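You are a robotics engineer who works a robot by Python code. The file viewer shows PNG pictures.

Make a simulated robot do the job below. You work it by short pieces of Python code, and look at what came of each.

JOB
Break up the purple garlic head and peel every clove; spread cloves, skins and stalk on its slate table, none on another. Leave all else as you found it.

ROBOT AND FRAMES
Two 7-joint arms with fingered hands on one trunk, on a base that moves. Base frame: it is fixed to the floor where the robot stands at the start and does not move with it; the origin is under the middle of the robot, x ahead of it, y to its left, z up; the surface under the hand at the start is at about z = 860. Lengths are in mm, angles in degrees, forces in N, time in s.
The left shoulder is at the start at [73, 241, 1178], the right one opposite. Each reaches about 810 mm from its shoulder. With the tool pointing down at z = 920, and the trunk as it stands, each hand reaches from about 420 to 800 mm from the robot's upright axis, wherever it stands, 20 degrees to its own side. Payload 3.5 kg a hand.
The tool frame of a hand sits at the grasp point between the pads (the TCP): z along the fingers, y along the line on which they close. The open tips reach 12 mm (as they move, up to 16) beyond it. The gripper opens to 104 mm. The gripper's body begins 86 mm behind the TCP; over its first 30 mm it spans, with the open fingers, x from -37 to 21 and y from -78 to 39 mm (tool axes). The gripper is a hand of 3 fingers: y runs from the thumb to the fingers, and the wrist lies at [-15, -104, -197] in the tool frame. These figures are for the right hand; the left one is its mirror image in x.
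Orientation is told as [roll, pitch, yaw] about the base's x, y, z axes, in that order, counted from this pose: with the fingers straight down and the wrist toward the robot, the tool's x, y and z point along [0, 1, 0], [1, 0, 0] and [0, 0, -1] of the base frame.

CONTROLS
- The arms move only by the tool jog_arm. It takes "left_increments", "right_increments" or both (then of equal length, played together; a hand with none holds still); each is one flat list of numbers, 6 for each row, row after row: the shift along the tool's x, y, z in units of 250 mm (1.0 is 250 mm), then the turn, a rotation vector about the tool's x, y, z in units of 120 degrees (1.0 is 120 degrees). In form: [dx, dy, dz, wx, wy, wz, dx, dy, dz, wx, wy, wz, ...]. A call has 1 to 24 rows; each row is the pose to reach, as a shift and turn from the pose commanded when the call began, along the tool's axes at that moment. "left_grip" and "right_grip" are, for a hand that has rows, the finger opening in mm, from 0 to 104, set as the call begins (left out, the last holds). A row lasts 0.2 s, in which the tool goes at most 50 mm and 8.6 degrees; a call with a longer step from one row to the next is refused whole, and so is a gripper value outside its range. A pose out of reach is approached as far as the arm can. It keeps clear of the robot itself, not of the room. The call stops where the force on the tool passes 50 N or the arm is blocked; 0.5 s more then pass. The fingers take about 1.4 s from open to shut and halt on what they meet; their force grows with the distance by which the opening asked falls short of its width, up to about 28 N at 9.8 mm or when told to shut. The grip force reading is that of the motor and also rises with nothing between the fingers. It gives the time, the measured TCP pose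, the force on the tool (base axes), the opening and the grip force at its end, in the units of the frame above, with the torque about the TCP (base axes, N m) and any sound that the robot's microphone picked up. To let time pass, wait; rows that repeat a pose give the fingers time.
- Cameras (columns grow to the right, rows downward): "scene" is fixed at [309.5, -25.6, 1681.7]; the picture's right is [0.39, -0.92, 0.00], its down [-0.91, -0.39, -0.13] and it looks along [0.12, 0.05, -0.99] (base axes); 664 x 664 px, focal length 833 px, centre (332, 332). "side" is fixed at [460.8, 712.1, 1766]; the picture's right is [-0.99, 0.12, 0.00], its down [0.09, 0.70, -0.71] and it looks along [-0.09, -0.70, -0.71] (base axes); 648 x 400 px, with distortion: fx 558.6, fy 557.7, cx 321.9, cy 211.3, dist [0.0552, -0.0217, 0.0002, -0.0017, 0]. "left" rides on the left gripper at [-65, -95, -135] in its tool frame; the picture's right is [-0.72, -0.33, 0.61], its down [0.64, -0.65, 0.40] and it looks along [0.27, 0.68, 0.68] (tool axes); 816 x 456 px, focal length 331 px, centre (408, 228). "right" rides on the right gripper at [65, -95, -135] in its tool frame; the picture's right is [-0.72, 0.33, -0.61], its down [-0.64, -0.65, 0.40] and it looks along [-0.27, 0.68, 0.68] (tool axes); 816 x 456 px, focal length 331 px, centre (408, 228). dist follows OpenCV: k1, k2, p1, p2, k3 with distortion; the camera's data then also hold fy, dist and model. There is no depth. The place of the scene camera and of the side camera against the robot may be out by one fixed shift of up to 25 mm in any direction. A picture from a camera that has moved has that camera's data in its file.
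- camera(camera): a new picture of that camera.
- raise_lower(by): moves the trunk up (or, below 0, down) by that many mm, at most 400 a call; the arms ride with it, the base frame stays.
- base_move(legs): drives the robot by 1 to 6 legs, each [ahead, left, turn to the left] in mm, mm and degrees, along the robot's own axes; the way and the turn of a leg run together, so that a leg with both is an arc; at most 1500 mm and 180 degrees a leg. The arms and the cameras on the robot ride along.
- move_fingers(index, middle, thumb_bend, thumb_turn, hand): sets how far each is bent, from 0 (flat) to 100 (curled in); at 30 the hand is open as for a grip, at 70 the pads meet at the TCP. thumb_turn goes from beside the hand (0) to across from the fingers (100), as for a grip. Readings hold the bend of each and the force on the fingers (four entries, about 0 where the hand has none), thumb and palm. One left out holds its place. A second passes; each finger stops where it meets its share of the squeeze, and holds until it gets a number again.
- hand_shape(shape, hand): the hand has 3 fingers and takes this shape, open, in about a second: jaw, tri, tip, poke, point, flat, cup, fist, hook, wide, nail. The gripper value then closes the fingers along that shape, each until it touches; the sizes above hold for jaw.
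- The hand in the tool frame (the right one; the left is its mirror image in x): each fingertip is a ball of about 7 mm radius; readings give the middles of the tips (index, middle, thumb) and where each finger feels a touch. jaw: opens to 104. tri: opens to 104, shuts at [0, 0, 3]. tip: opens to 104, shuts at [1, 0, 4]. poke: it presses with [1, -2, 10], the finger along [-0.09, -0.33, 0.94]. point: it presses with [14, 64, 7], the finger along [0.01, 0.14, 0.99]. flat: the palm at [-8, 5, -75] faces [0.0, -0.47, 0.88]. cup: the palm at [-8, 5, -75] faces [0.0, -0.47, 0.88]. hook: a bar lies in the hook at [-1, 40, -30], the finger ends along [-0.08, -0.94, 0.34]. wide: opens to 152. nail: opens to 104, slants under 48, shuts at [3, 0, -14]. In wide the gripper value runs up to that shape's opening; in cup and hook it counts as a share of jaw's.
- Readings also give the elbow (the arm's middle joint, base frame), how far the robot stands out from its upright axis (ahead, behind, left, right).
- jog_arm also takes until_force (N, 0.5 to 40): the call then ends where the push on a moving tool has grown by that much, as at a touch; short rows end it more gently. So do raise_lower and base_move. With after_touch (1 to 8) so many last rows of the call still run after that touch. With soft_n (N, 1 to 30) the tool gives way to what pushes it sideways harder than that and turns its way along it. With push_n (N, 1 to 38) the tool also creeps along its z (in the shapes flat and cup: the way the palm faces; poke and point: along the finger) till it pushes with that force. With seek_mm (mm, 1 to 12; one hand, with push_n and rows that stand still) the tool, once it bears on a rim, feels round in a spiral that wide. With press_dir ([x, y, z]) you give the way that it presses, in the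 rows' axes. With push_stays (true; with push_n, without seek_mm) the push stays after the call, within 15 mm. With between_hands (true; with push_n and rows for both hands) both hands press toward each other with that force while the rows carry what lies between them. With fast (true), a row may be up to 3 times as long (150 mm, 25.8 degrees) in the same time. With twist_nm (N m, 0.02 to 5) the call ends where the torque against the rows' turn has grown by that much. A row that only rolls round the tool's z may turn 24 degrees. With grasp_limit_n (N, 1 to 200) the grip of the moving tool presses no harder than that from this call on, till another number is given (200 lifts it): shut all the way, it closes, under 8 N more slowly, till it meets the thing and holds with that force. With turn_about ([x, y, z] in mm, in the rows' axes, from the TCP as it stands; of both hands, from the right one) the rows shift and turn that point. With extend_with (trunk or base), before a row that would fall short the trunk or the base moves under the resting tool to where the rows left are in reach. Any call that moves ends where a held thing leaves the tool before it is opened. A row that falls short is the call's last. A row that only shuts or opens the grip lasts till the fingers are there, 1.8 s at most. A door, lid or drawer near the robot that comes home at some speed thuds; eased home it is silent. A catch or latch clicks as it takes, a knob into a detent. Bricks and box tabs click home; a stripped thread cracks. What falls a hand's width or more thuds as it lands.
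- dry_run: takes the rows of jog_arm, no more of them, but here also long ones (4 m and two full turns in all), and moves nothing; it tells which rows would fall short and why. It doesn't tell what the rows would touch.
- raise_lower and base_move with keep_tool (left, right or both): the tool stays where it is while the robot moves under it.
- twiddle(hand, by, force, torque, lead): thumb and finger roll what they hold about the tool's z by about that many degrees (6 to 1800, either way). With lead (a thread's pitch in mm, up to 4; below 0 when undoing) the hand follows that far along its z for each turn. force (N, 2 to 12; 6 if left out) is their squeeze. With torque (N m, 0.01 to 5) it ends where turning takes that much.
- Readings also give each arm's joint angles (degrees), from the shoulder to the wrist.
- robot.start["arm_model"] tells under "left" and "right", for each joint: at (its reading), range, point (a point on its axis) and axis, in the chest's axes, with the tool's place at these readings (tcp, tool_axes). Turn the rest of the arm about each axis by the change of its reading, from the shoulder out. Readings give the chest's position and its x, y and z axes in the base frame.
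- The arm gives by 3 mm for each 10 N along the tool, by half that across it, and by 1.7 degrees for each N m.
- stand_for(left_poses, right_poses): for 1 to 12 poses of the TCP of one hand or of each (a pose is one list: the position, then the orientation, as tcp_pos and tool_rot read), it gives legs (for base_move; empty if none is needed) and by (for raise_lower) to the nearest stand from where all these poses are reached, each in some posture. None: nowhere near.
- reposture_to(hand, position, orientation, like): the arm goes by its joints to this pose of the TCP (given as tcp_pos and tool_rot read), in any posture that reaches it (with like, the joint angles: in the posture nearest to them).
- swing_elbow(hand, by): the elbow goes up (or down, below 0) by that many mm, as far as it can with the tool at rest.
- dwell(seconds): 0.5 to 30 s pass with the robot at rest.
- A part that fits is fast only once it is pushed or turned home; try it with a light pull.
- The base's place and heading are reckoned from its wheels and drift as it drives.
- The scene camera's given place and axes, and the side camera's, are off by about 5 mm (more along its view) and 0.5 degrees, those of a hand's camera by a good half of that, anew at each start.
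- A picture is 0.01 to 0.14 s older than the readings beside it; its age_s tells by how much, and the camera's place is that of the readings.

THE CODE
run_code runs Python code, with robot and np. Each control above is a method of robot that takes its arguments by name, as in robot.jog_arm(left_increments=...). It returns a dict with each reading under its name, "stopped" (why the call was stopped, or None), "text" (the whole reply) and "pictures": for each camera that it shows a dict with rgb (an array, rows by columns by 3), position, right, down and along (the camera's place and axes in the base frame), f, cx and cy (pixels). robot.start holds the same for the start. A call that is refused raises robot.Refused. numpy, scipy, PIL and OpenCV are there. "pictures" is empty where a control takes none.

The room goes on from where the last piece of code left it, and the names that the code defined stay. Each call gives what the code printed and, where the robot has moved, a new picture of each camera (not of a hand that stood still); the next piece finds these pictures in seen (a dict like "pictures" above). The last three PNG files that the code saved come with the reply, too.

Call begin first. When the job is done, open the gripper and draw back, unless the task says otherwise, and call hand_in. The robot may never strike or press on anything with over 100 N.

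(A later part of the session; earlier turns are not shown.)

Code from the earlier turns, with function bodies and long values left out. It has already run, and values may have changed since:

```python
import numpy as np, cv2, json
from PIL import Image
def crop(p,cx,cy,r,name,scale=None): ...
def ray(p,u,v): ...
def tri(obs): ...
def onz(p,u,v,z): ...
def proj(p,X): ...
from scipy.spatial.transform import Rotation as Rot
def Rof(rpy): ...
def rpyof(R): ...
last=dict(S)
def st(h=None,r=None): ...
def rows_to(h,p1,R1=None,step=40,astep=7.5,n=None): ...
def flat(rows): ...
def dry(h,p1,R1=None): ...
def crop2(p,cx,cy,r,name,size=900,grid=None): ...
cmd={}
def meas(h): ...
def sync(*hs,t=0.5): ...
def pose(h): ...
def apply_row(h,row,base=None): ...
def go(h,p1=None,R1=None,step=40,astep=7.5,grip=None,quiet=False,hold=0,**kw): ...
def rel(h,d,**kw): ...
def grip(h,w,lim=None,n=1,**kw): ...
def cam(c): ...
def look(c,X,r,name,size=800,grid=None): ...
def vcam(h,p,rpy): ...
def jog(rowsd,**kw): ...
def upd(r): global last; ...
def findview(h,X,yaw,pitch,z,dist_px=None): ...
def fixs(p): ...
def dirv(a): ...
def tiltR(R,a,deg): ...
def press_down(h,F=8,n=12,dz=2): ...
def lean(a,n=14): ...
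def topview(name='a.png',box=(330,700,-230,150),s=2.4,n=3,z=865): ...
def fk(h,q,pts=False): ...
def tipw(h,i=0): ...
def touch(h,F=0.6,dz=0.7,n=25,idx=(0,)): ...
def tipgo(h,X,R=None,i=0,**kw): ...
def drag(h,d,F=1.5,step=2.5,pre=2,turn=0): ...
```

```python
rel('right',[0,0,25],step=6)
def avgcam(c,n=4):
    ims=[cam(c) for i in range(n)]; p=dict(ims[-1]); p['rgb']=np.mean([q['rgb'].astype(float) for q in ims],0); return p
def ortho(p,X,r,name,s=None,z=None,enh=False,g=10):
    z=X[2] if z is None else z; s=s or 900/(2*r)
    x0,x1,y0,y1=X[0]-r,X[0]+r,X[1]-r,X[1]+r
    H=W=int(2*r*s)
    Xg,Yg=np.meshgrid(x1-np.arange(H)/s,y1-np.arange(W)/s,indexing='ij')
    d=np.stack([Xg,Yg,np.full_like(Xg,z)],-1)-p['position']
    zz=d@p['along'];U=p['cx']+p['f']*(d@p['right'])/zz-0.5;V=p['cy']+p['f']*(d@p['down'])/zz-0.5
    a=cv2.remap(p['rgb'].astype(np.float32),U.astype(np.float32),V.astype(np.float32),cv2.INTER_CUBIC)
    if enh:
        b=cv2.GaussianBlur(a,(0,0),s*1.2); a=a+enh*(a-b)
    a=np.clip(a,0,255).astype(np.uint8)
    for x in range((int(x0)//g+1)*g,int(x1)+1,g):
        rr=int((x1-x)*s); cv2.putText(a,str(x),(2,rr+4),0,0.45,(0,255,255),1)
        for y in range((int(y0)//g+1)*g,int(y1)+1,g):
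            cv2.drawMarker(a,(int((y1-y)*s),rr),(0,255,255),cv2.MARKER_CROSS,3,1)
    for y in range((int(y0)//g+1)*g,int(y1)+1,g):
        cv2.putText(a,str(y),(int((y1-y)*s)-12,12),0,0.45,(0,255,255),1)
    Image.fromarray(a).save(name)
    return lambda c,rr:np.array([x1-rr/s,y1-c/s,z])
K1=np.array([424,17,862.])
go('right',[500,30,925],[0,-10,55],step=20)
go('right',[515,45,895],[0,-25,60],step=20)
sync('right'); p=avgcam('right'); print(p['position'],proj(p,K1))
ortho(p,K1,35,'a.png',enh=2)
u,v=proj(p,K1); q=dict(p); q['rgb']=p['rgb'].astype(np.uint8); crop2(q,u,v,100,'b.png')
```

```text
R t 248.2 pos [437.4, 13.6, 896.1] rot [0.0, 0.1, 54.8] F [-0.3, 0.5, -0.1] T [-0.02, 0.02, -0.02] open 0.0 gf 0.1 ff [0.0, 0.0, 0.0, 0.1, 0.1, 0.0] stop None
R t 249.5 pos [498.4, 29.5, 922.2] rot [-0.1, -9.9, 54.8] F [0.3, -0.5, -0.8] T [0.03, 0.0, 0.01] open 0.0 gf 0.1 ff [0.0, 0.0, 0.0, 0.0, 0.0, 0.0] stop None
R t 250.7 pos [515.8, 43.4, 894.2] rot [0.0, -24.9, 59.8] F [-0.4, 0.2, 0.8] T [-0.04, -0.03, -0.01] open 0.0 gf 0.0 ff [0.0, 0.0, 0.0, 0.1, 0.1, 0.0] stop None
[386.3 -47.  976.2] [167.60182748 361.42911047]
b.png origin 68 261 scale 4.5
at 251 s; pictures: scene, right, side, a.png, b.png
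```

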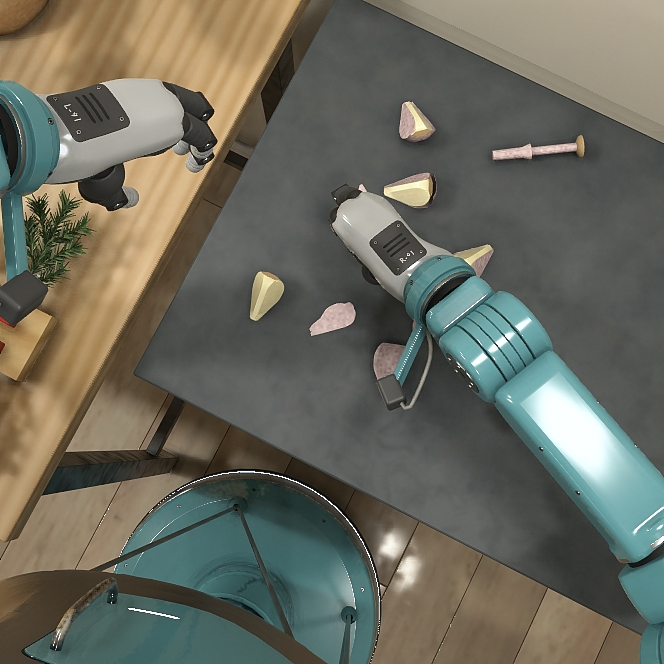

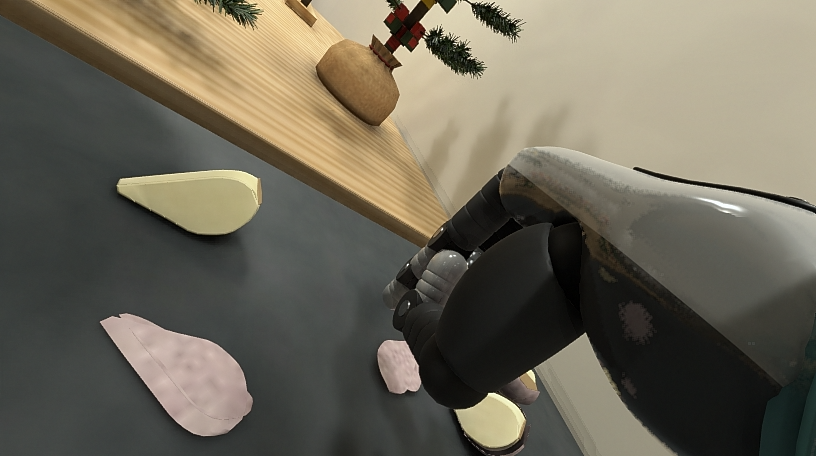

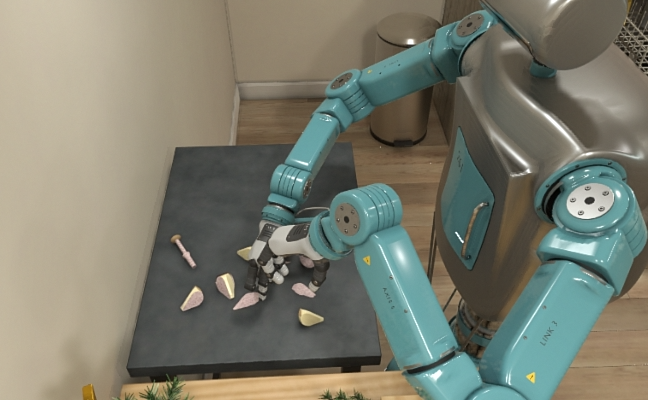

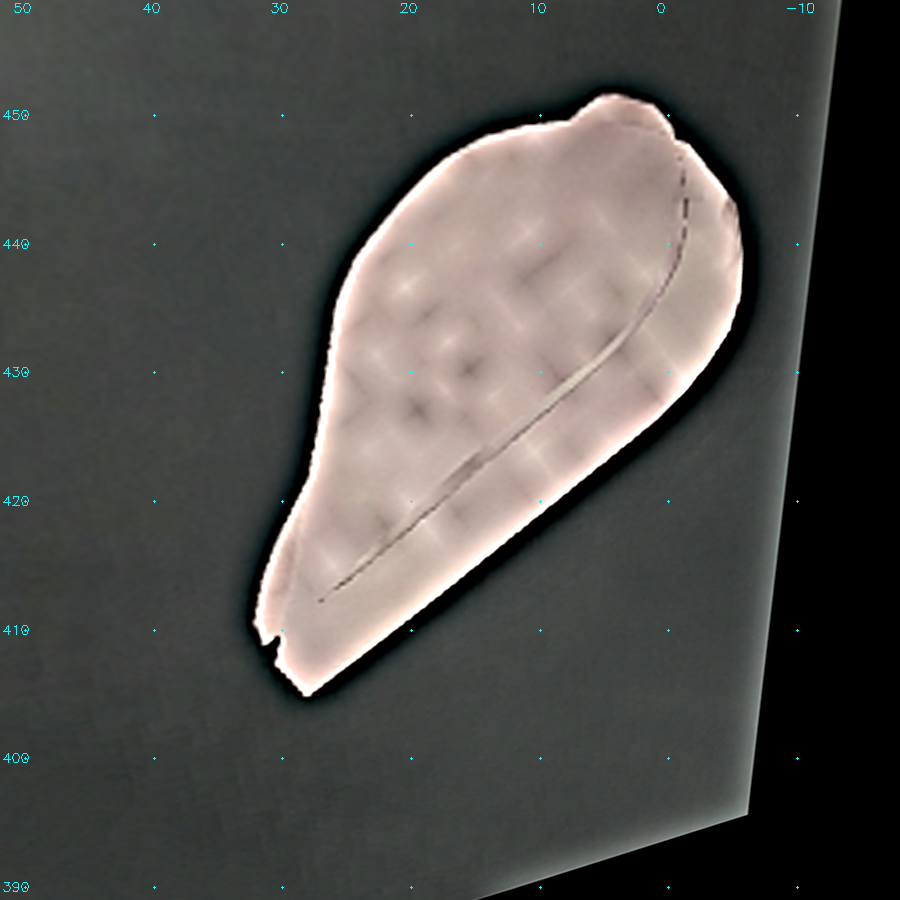

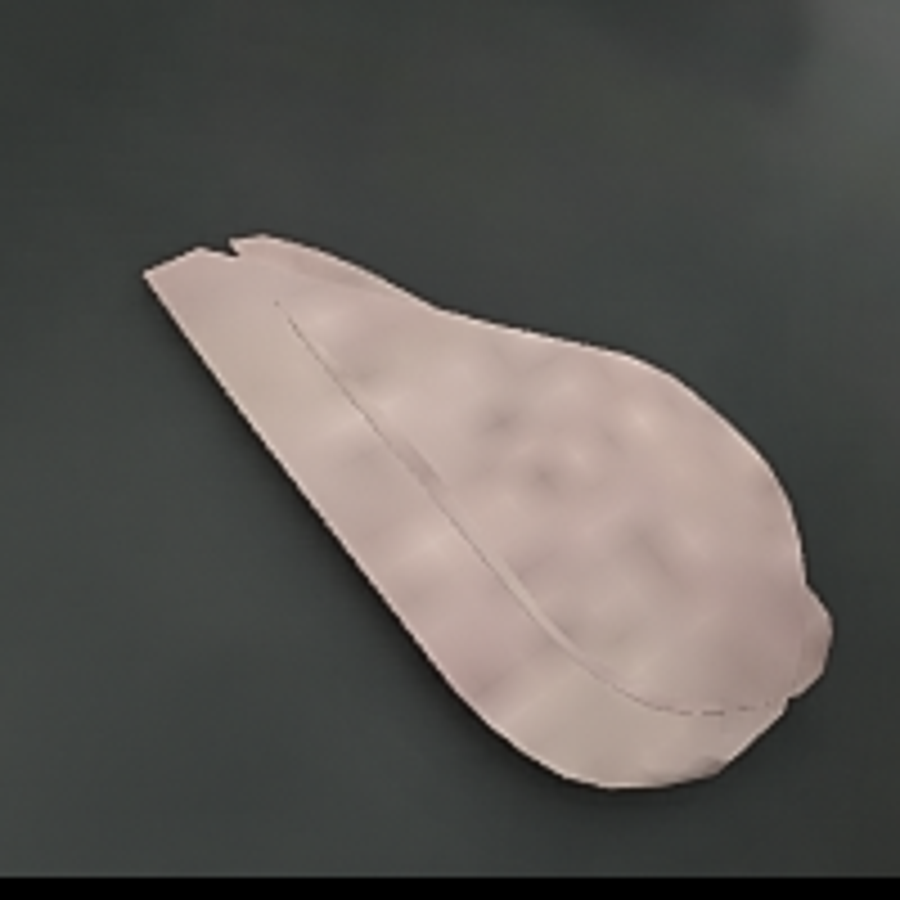

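```python
go('right',[510,10,950],[0,-10,45],step=25)
r=upd(robot.hand_shape(shape='jaw',hand='right'))
CC=np.array([452,-175,875.])
go('right',[520,-170,940],[0,-5,40],grip=60)
go('right',[540,-180,905],[0,-10,35],step=20); sync('right')
pa=cam('right'); u,v=proj(pa,CC); fa=crop2(pa,u,v,80,'a.png',grid=20)
go('right',[530,-215,930],[0,-10,0],step=20)
go('right',[540,-260,900],[0,-20,-20],step=20); sync('right')
pb=cam('right'); u,v=proj(pb,CC); fb=crop2(pb,u,v,80,'b.png',grid=20)
```

```text
R t 252.1 pos [509.5, 8.5, 948.4] rot [0.1, -10.2, 45.1] F [-0.1, -0.4, -0.6] T [0.0, 0.0, -0.01] open 0.0 gf 0.1 ff [0.0, 0.0, 0.0, 0.1, 0.1, 0.0] stop None
R t 254.6 pos [519.8, -168.3, 938.9] rot [-0.3, -5.2, 40.0] F [0.0, 1.2, 0.6] T [-0.02, 0.04, -0.01] open 59.7 gf 0.1 ff [0.1, 0.0, 0.0, 0.1, 0.0, 0.0] stop None
R t 255.8 pos [539.0, -180.1, 903.8] rot [0.0, -10.1, 34.9] F [-0.2, 0.2, -0.2] T [0.0, 0.0, -0.01] open 59.8 gf 0.1 ff [0.1, 0.0, 0.0, 0.0, 0.0, 0.0] stop None
a.png origin 116 293 scale 5.625
R t 257.7 pos [531.8, -215.4, 931.1] rot [-0.1, -10.3, -0.2] F [1.2, -0.5, 0.2] T [0.01, -0.03, 0.04] open 59.8 gf 0.1 ff [0.1, 0.0, 0.0, 0.1, 0.0, 0.0] stop None
R t 258.8 pos [540.2, -260.1, 900.3] rot [0.0, -20.2, -20.0] F [0.3, 0.3, 0.8] T [0.0, -0.02, -0.01] open 59.8 gf 0.1 ff [0.0, 0.0, 0.1, 0.0, 0.0, 0.0] stop None
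b.png origin 19 461 scale 5.625
at 259 s; pictures: scene, right, side, a.png, b.png
```

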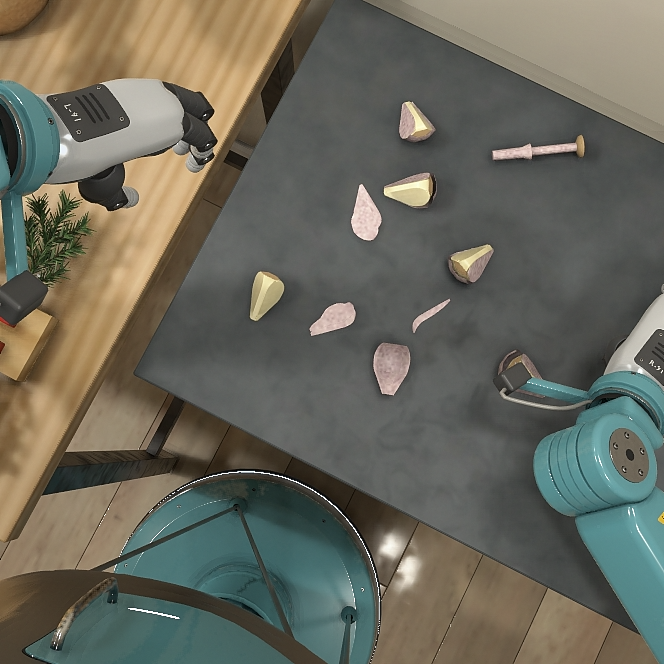

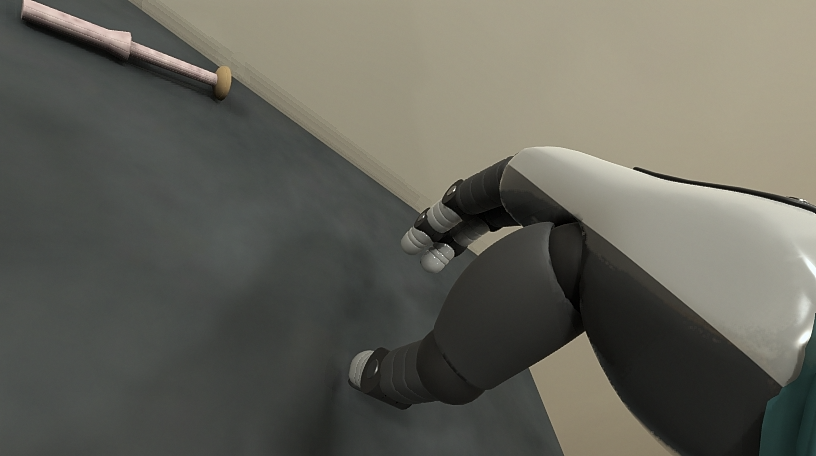

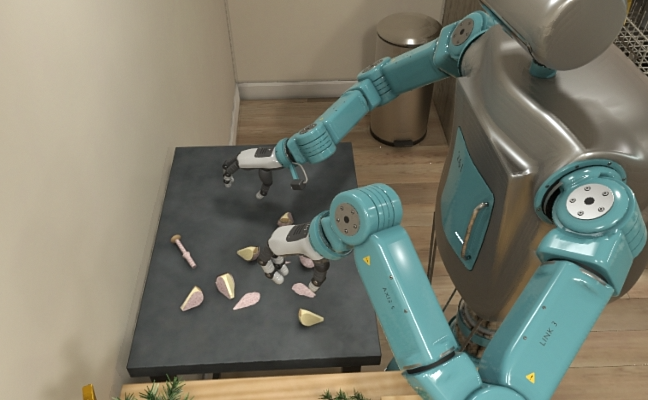

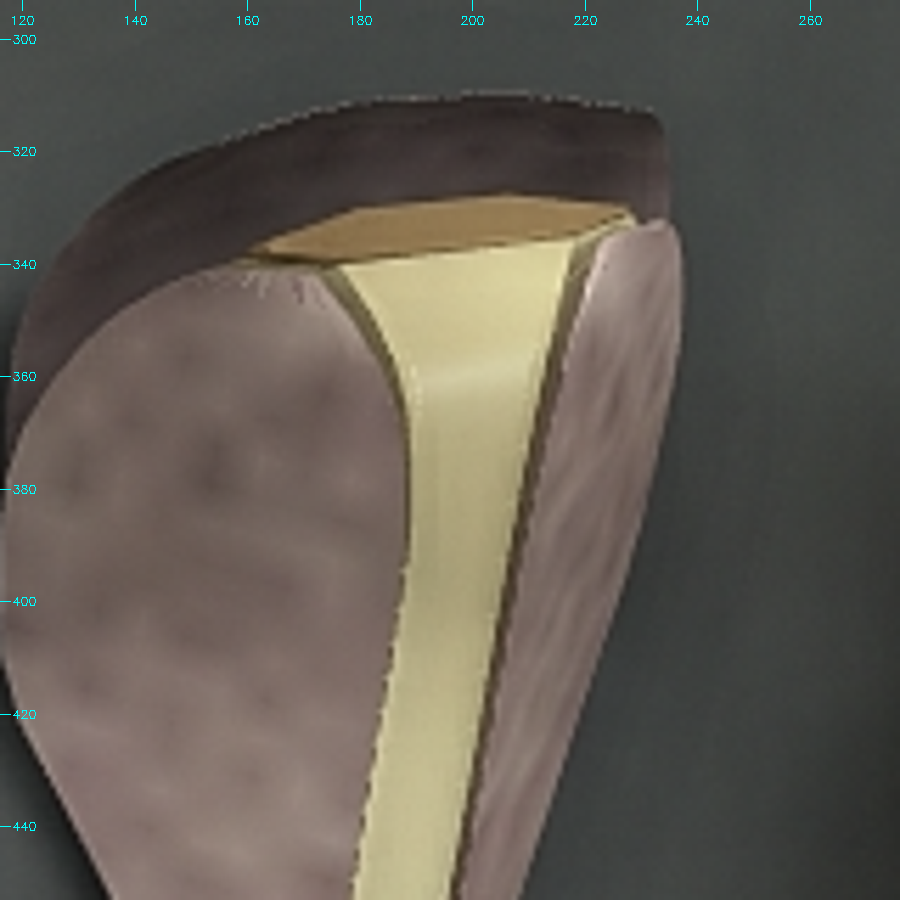

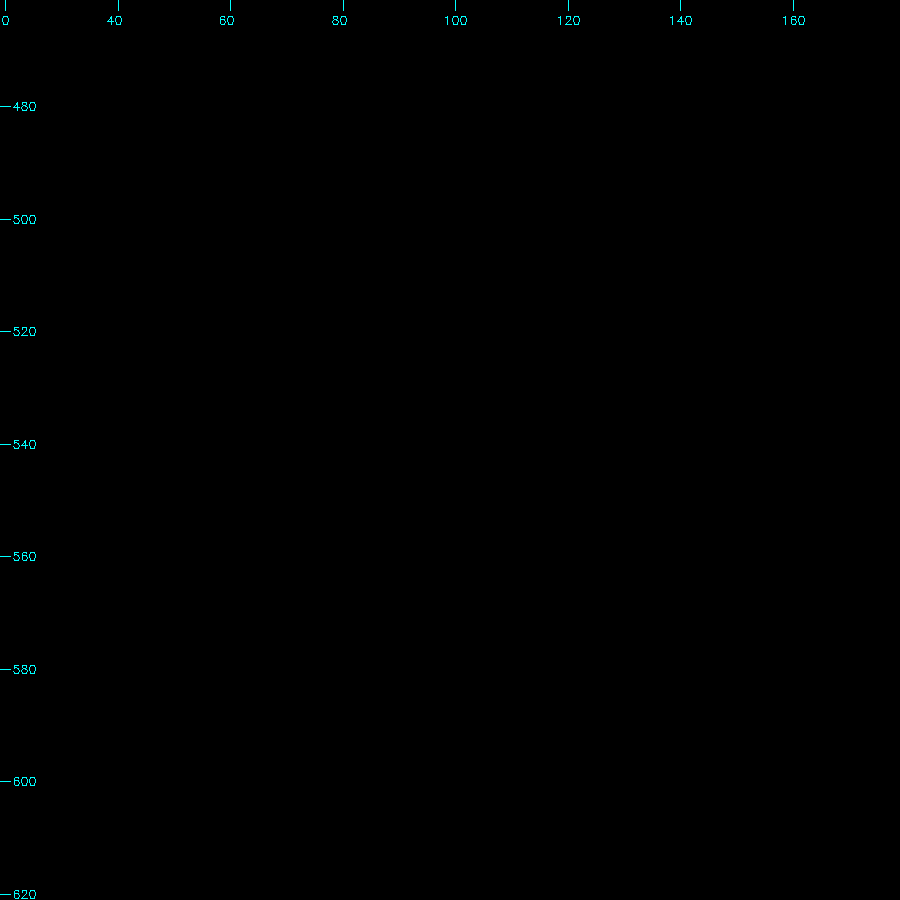

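```python
def viewpose(h,X,rpy,z,uv=(230,250)):
    c=vcam(h,[0,0,z],rpy); u,v=uv
    if h=='left': u=816-u
    Y=onz(c,u,v,X[2]); return np.array([X[0]-Y[0],X[1]-Y[1],z])
def view(h,X,rpy,z,name,uv=(230,250),r=80,n=2,**kw):
    p=viewpose(h,X,rpy,z,uv); go(h,p,rpy,step=25,**kw); sync(h)
    q=avgcam(h,n); q['rgb']=q['rgb'].astype(np.uint8); u,v=proj(q,X)
    return q,crop2(q,u,v,r,name,grid=20)
go('right',[520,-260,930],[0,-10,-15])
pb,fb=view('right',CC,[0,-15,-15],915,'b.png')
pc,fc=view('right',CC,[0,-10,40],915,'c.png',uv=(230,280))
```

```text
R t 260.1 pos [522.0, -260.0, 930.7] rot [0.0, -9.9, -14.7] F [-0.9, 0.2, 0.6] T [-0.02, 0.0, -0.01] open 59.8 gf 0.1 ff [0.0, 0.0, 0.0, 0.1, 0.0, 0.1] stop None
R t 261.3 pos [441.1, -254.6, 914.5] rot [0.3, -14.9, -14.8] F [-0.4, 1.4, 0.5] T [-0.04, 0.01, -0.02] open 59.8 gf 0.0 ff [0.0, 0.0, 0.0, 0.0, 0.0, 0.0] stop None
b.png origin 148 168 scale 5.625
R t 263.8 pos [515.6, -208.1, 915.3] rot [-0.1, -9.9, 39.9] F [0.8, 0.4, -0.6] T [0.01, 0.02, -0.01] open 59.8 gf 0.2 ff [0.0, 0.0, 0.0, 0.0, 0.0, 0.0] stop None
c.png origin 146 207 scale 5.625
at 264 s; pictures: scene, right, side, b.png, c.png
```

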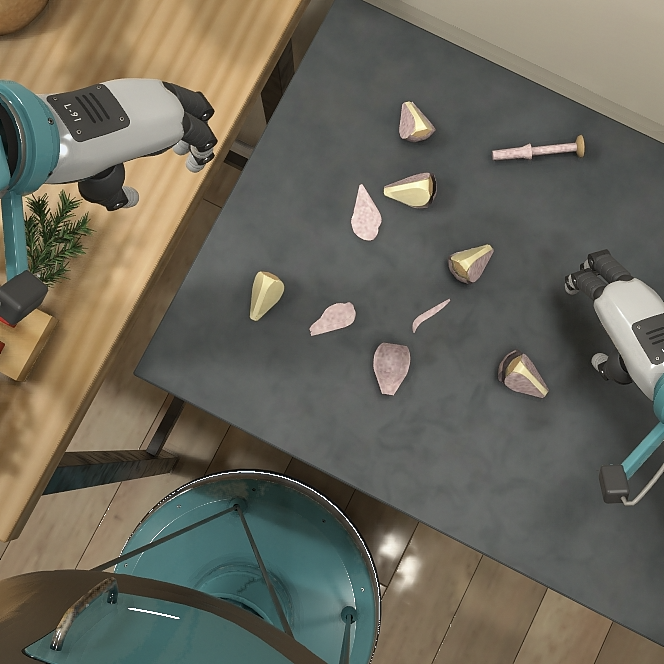

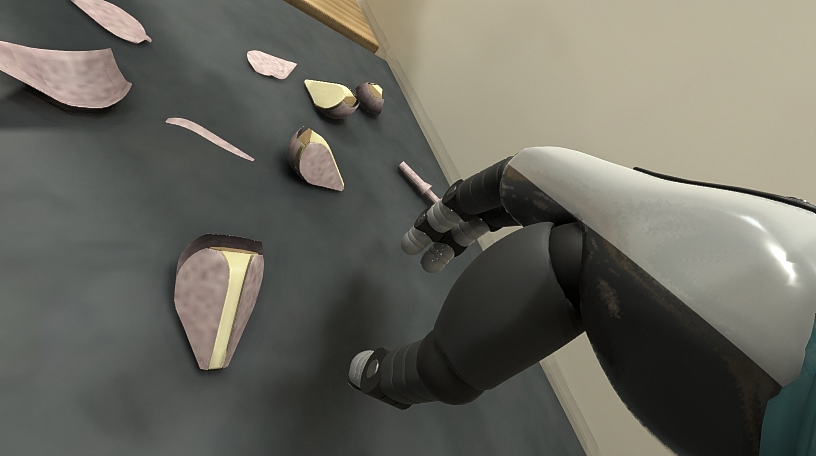

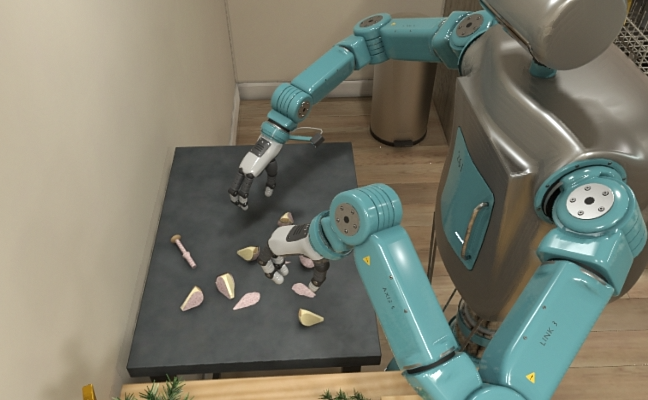

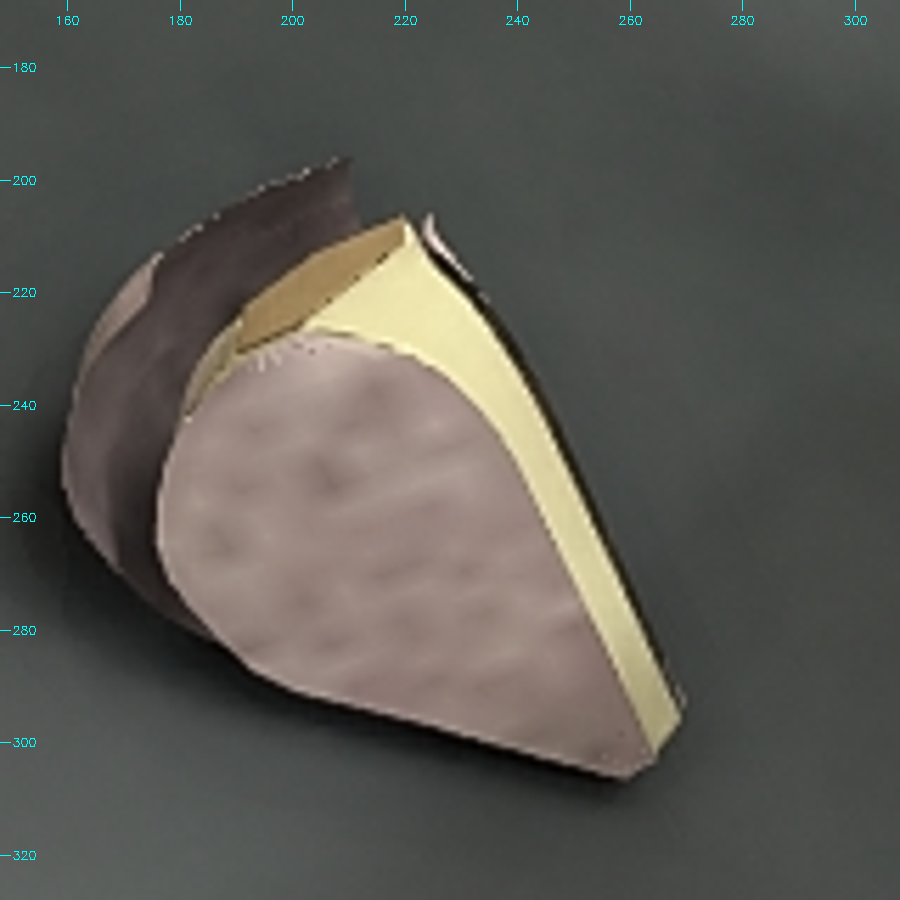

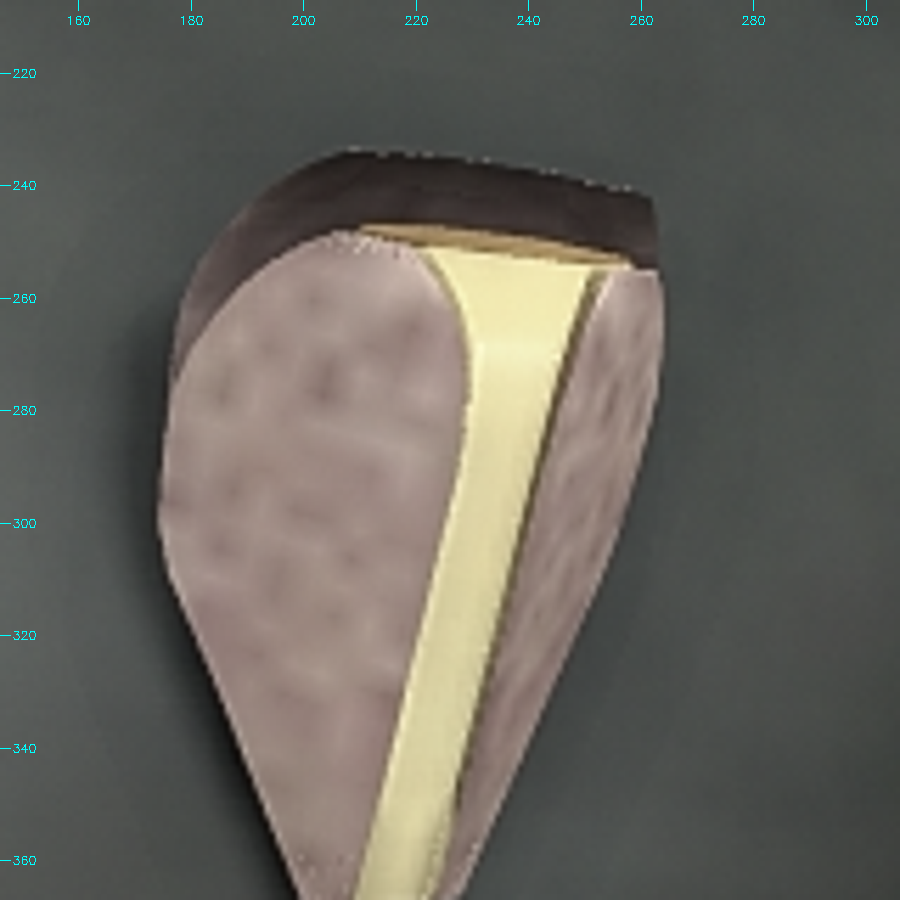

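```python
print('ridge root near',tri([fb(303,328),fc(418,247),fa(335,267)]))
print('ridge root far',tri([fb(404,240),fc(590,266),fa(572,240)]))
print('root far corner',tri([fb(404,215),fc(630,262),fa(628,212)]))
print('root near corner',tri([fb(236,353),fc(358,229),fa(248,252)]))
print('boat far corner',tri([fb(350,157),fc(652,200),fa(658,120)]))
print('boat near corner',tri([fb(155,260),fc(345,150)]))
print('tip near',tri([fb(657,753),(pc,209,369.5)]),'tip far',tri([fb(682,715),(pc,222,368)]), 'tip low', tri([fb(625,778),(pc,200,368)]))
print('belly near',tri([fb(290,688),fc(162,540),fa(5,670)]))
```

```text
ridge root near (array([ 447.6, -161.6,  886.1]), [1.6, 1.2, 2.3])
ridge root far (array([ 460.6, -164.7,  886.2]), [1.9, 1.3, 2.6])
root far corner (array([ 465.3, -163.6,  884. ]), [1.9, 1.3, 2.6])
root near corner (array([ 444.3, -158.6,  884. ]), [1.6, 1.3, 2.3])
boat far corner (array([ 469.5, -157.6,  883.3]), [1.8, 1.3, 2.7])
boat near corner (array([ 447.4, -149.8,  884.7]), [1.6, 1.6])
tip near (array([ 443.4, -206. ,  857.1]), [0.2, 0.2]) tip far (array([ 448.8, -207.2,  856.7]), [0.1, 0.1]) tip low (array([ 440.3, -204.1,  856.3]), [0.0, 0.0])
belly near (array([ 432.5, -174.5,  863.4]), [0.8, 1.6, 1.7])
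at 264 s; pictures: none, as the robot has not moved
```

```python
def soft(*hs,a=0.3,t=0.5):
    upd(robot.dwell(seconds=t))
    for h in hs:
        p,R=cmd[h];pm,Rm=meas(h)
        cmd[h]=(p+a*(pm-p),R@Rot.from_rotvec(a*Rot.from_matrix(R.T@Rm).as_rotvec()).as_matrix())
def view(h,X,rpy,z,name,uv=(230,250),r=80,n=2,**kw):
    p=viewpose(h,X,rpy,z,uv); go(h,p,rpy,step=25,**kw); soft(h)
    q=avgcam(h,n); q['rgb']=q['rgb'].astype(np.uint8); u,v=proj(q,X)
    return q,crop2(q,u,v,r,name,grid=20)
go('right',[480,-190,940],[0,0,10])
r=upd(robot.hand_shape(shape='tip',hand='right'))
go('right',[450,-178,925],[0,0,-15],grip=44,hold=3); soft('right'); print(last['right_fingertips'])
go('right',[450,-178,881],None,step=8,hold=1); soft('right')
f=look('right',CC,70,'a.png',grid=20)
r=grip('right',0,lim=3,n=3)
f=look('right',CC,70,'b.png',grid=20)
```

```text
R t 265.8 pos [480.7, -191.2, 941.2] rot [-0.2, -0.2, 9.6] F [0.4, 0.2, -0.6] T [-0.03, 0.0, -0.04] open 59.8 gf 0.0 ff [0.0, 0.0, 0.0, 0.0, 0.1, 0.1] stop None
R t 268.3 pos [450.4, -178.5, 926.4] rot [-0.3, -0.4, -15.2] F [0.6, 0.4, 0.2] T [-0.01, -0.04, 0.02] open 43.8 gf 0.1 ff [0.0, 0.0, 0.0, 0.0, 0.0, 0.0] stop None
[[-0.6, 28.5, 3.0], [-9.1, -3.7, -46.6], [-0.4, -29.3, 3.9]]
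R t 270.4 pos [447.5, -179.0, 880.6] rot [-0.4, -0.4, -15.1] F [-0.6, -0.1, -0.3] T [-0.04, -0.03, 0.01] open 44.0 gf 0.0 ff [0.0, 0.0, 0.0, 0.0, 0.1, 0.0] stop None
a.png origin 316 216 scale 5.714285714285714
   NOTE 273.1 ['heard: pop, pop']
R t 273.1 pos [447.9, -179.0, 881.4] rot [-0.3, -0.6, -15.0] F [0.8, -0.5, 1.6] T [-0.01, 0.0, 0.0] open 10.8 gf 3.2 ff [3.5, 0.0, 0.0, 0.0, 3.3, 0.1] stop None
   tips [[1.4, 11.5, 4.7], [-8.7, -3.8, -51.4], [0.1, -16.9, 3.6]] touch [[2.3, 6.5, 6.5], None, [1.9, -12.5, 5.1]]
b.png origin 316 215 scale 5.714285714285714
at 273 s; pictures: scene, right, side, a.png, b.png
```

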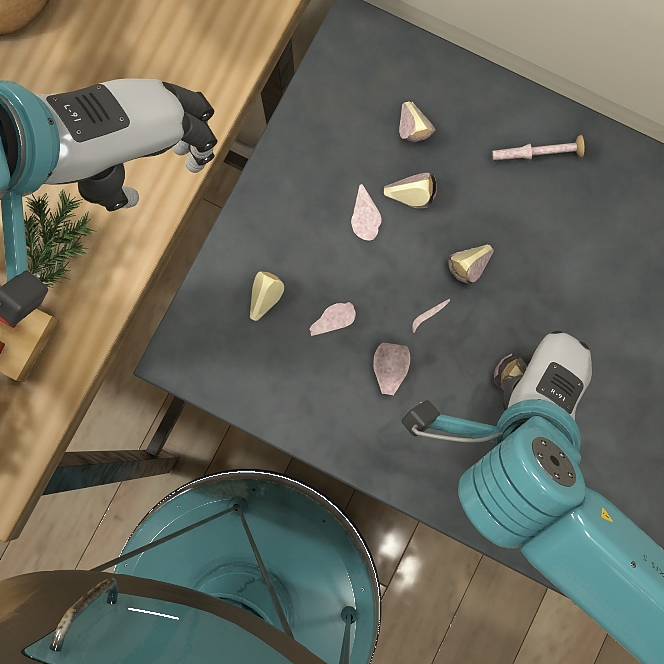

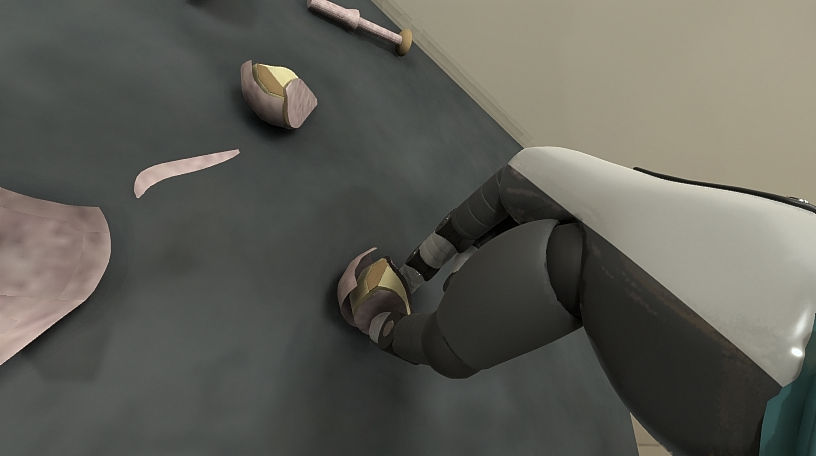

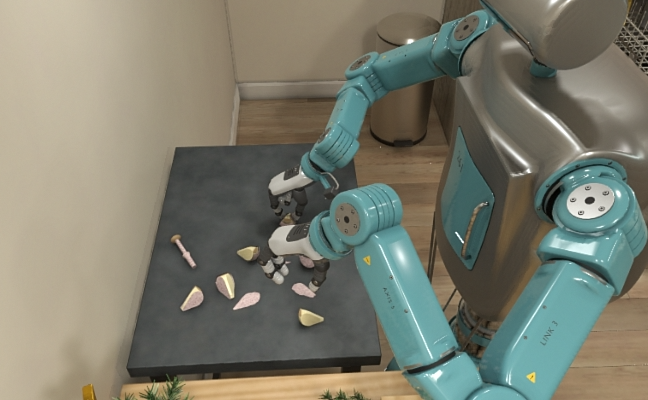

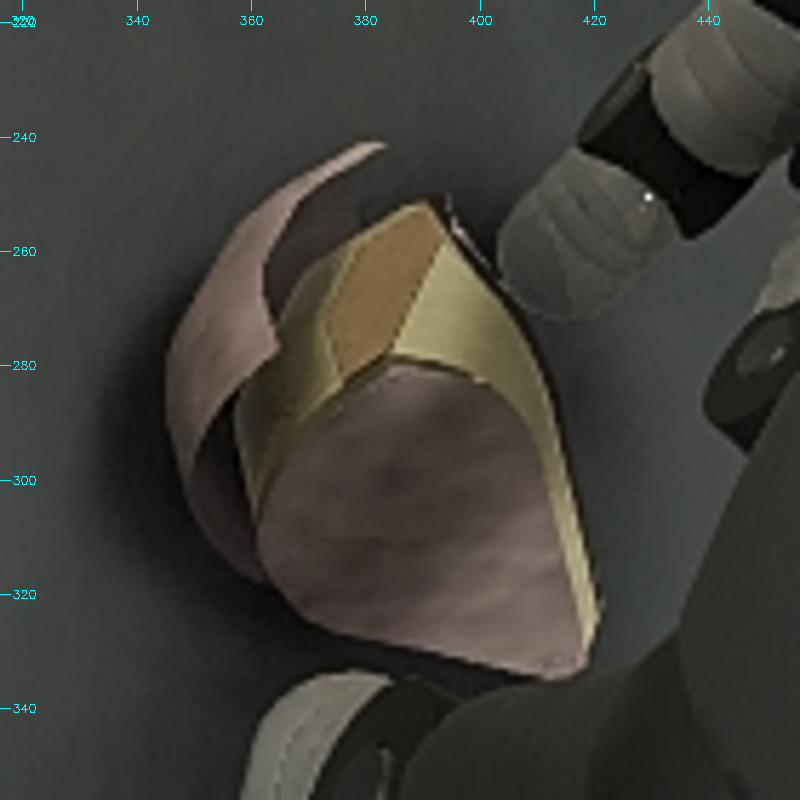

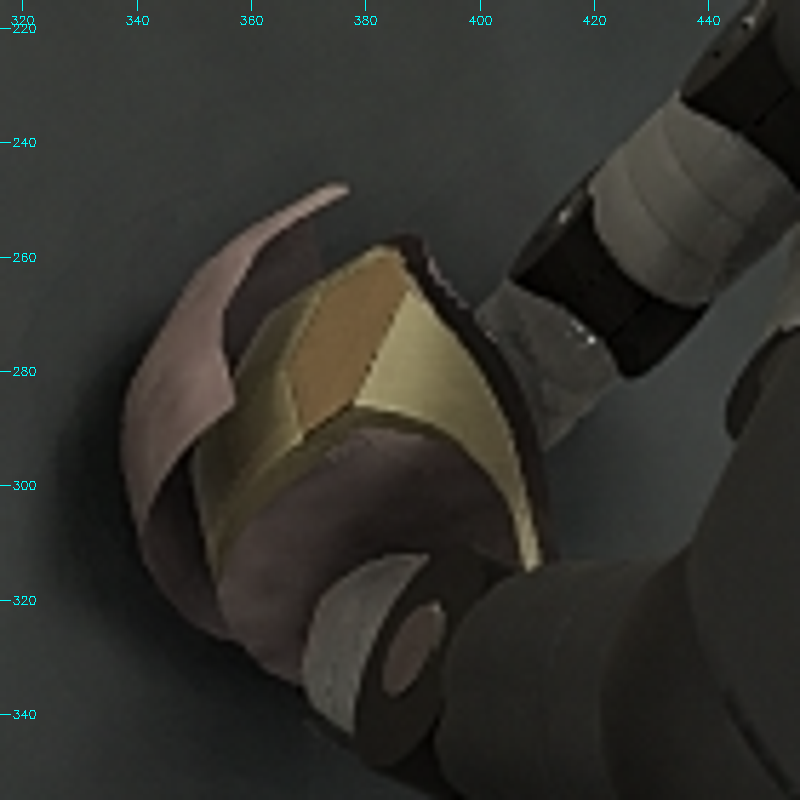

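```python
r=grip('right',50,n=4)
f=look('right',CC,70,'a.png',grid=20)
rel('right',[0,0,35],step=8)
pb,fb=view('right',CC,[0,-10,15],925,'b.png',uv=(260,260))
```

```text
R t 275.2 pos [449.8, -179.0, 881.3] rot [-0.3, -0.6, -15.0] F [-0.6, -0.4, -0.3] T [-0.03, -0.01, 0.02] open 49.0 gf 0.0 ff [0.0, 0.1, 0.2, 0.1, 0.0, 0.0] stop None
   tips [[-0.6, 32.3, 4.4], [-9.2, -2.6, -46.1], [-0.3, -32.8, 3.7]] touch None
a.png origin 315 217 scale 5.714285714285714
R t 276.5 pos [447.9, -179.2, 916.0] rot [-0.3, -0.6, -15.0] F [-1.1, -1.2, -0.7] T [0.02, 0.0, 0.02] open 49.0 gf 0.0 ff [0.0, 0.0, 0.0, 0.0, 0.1, 0.0] stop None
R t 278.0 pos [466.8, -235.7, 926.7] rot [-0.1, -10.1, 14.9] F [-0.1, 0.0, 0.5] T [-0.01, -0.03, 0.03] open 49.0 gf 0.1 ff [0.0, 0.1, 0.0, 0.1, 0.1, 0.1] stop None
b.png origin 181 181 scale 5.625
at 279 s; pictures: scene, right, side, a.png, b.png
```

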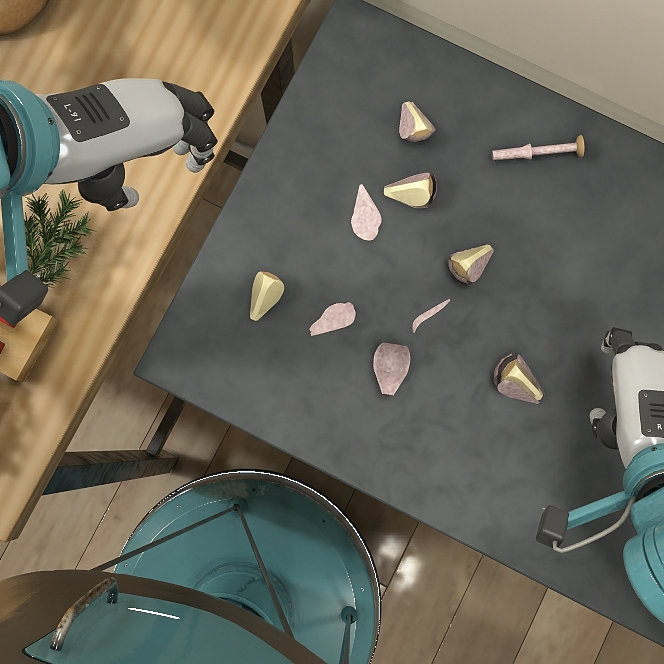

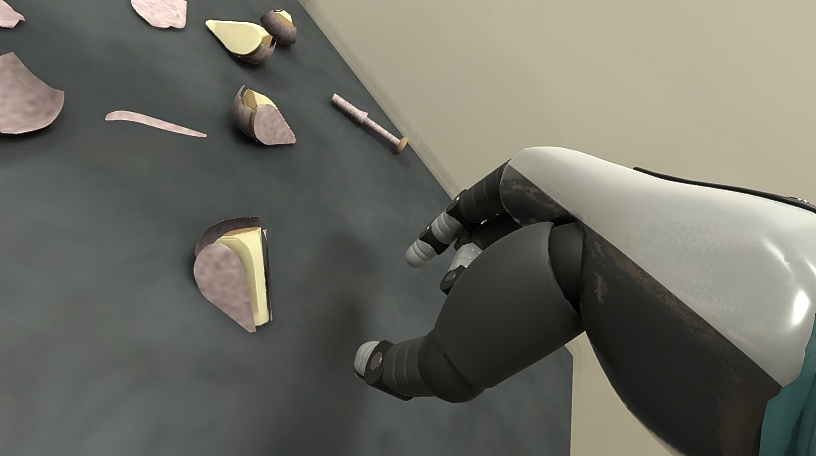

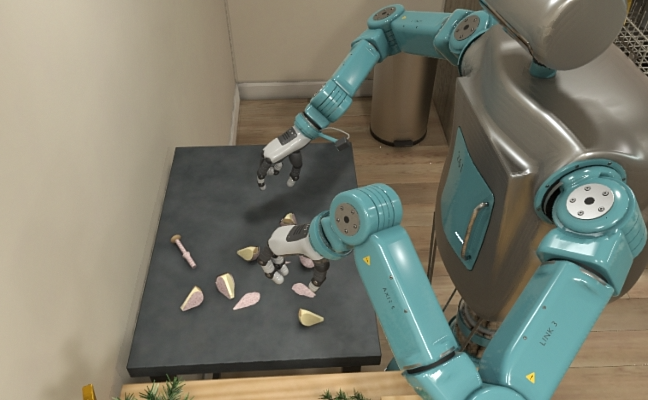

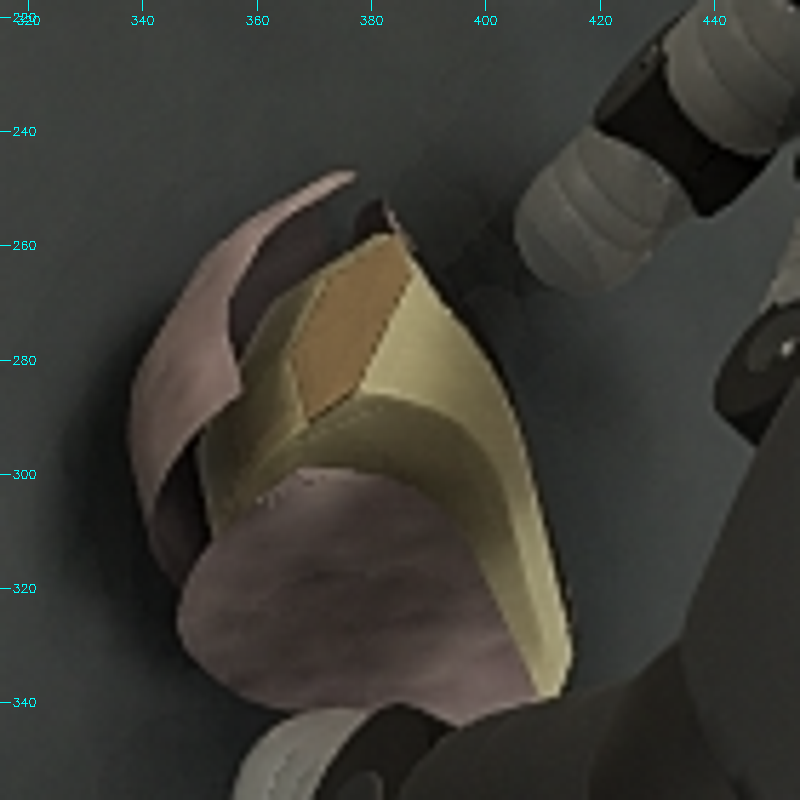

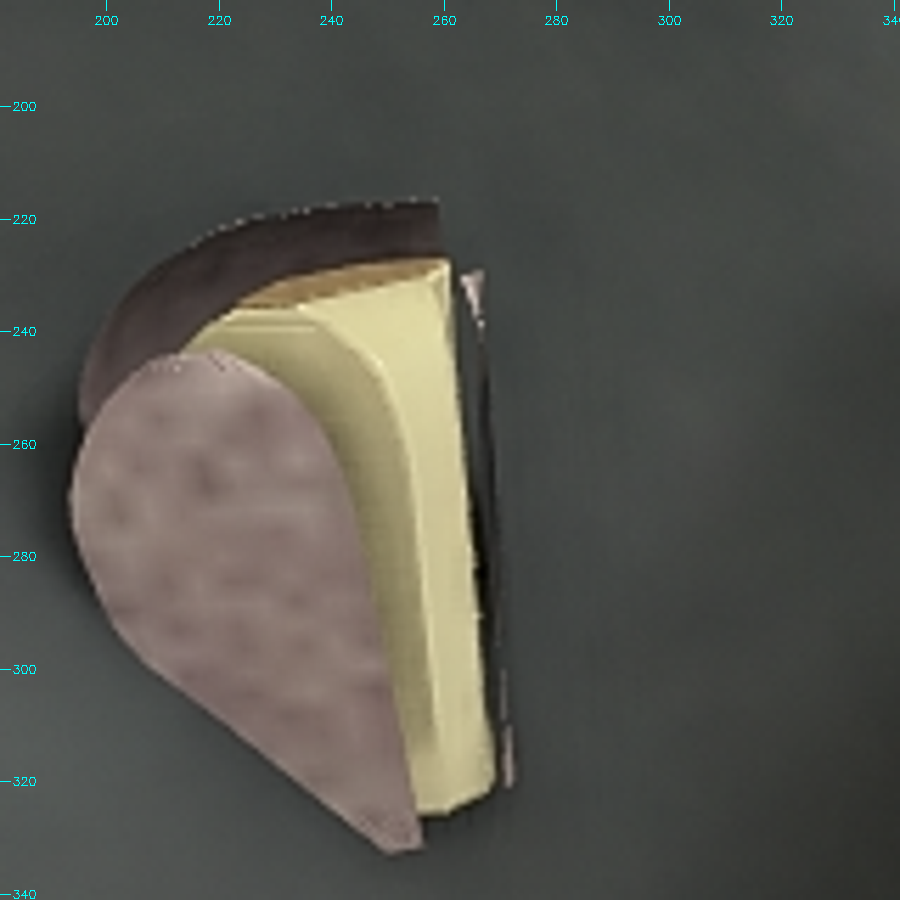

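```python
go('right',[455,-200,925],[0,0,-15])
go('right',[444.5,-175,920],[0,0,-15],grip=30,hold=2); soft('right')
go('right',[444.5,-175,889],None,step=8,hold=1)
r=grip('right',0,lim=2,n=2)
f=look('right',CC,70,'a.png',grid=20)
for i in range(4):
    go('right',cmd['right'][0]+[0,0,-2],None,step=1)
f=look('right',CC,70,'b.png',grid=20)
print(last['right_fingertips'])
```

```text
R t 280.0 pos [454.1, -201.0, 925.9] rot [0.0, 0.1, -15.2] F [-0.4, -0.4, -0.3] T [-0.01, 0.04, 0.04] open 49.0 gf 0.2 ff [0.0, 0.0, 0.1, 0.0, 0.0, 0.1] stop None
R t 281.2 pos [444.2, -177.3, 921.6] rot [-0.1, 0.1, -15.2] F [-0.5, -0.2, 0.3] T [0.02, 0.0, 0.02] open 30.2 gf 0.0 ff [0.1, 0.0, 0.0, 0.1, 0.0, 0.0] stop None
R t 282.8 pos [443.1, -175.8, 887.8] rot [-0.1, 0.1, -15.2] F [0.0, 0.5, -0.7] T [0.0, -0.01, -0.01] open 30.7 gf 0.0 ff [0.0, 0.0, 0.0, 0.1, 0.1, 0.0] stop None
R t 284.8 pos [443.2, -174.7, 889.1] rot [-0.1, 0.1, -15.2] F [-0.5, -0.9, 2.1] T [0.0, -0.01, 0.02] open 4.7 gf 1.8 ff [2.1, 0.0, 0.0, 0.0, 2.1, 0.1] stop None
   tips [[1.1, 7.0, 4.5], [-8.9, -3.1, -51.0], [0.5, -11.6, 2.9]] touch [[3.2, 2.9, 5.1], None, [4.3, -6.7, 6.0]]
a.png origin 314 213 scale 5.714285714285714
R t 285.5 pos [444.7, -174.0, 888.0] rot [0.0, -0.1, -15.2] F [-0.4, -0.8, 5.3] T [0.0, 0.04, -0.01] open 4.6 gf 2.0 ff [3.3, 0.0, 0.0, 0.0, 3.8, 0.0] stop None
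R t 286.1 pos [444.8, -173.6, 887.8] rot [0.0, -0.1, -15.3] F [0.2, -1.5, 5.4] T [0.01, 0.01, 0.0] open 4.6 gf 2.2 ff [3.9, 0.0, 0.0, 0.0, 4.2, 0.0] stop None
R t 286.8 pos [446.4, -175.4, 887.1] rot [0.0, -0.1, -15.2] F [-0.4, -2.3, 8.2] T [0.04, -0.02, 0.05] open 6.4 gf 1.3 ff [4.0, 0.1, 0.0, 0.0, 5.0, 0.0] stop None
R t 287.4 pos [446.0, -174.6, 886.8] rot [0.2, -0.4, -15.1] F [-0.9, -2.2, 11.7] T [0.03, 0.02, 0.02] open 6.6 gf 1.6 ff [5.7, 0.0, 0.0, 0.0, 6.4, 0.0] stop None
b.png origin 320 216 scale 5.714285714285714
[[2.3, 7.5, 5.0], [-8.9, -3.1, -51.0], [-0.2, -11.8, 2.5]]
at 287 s; pictures: scene, right, side, a.png, b.png
```

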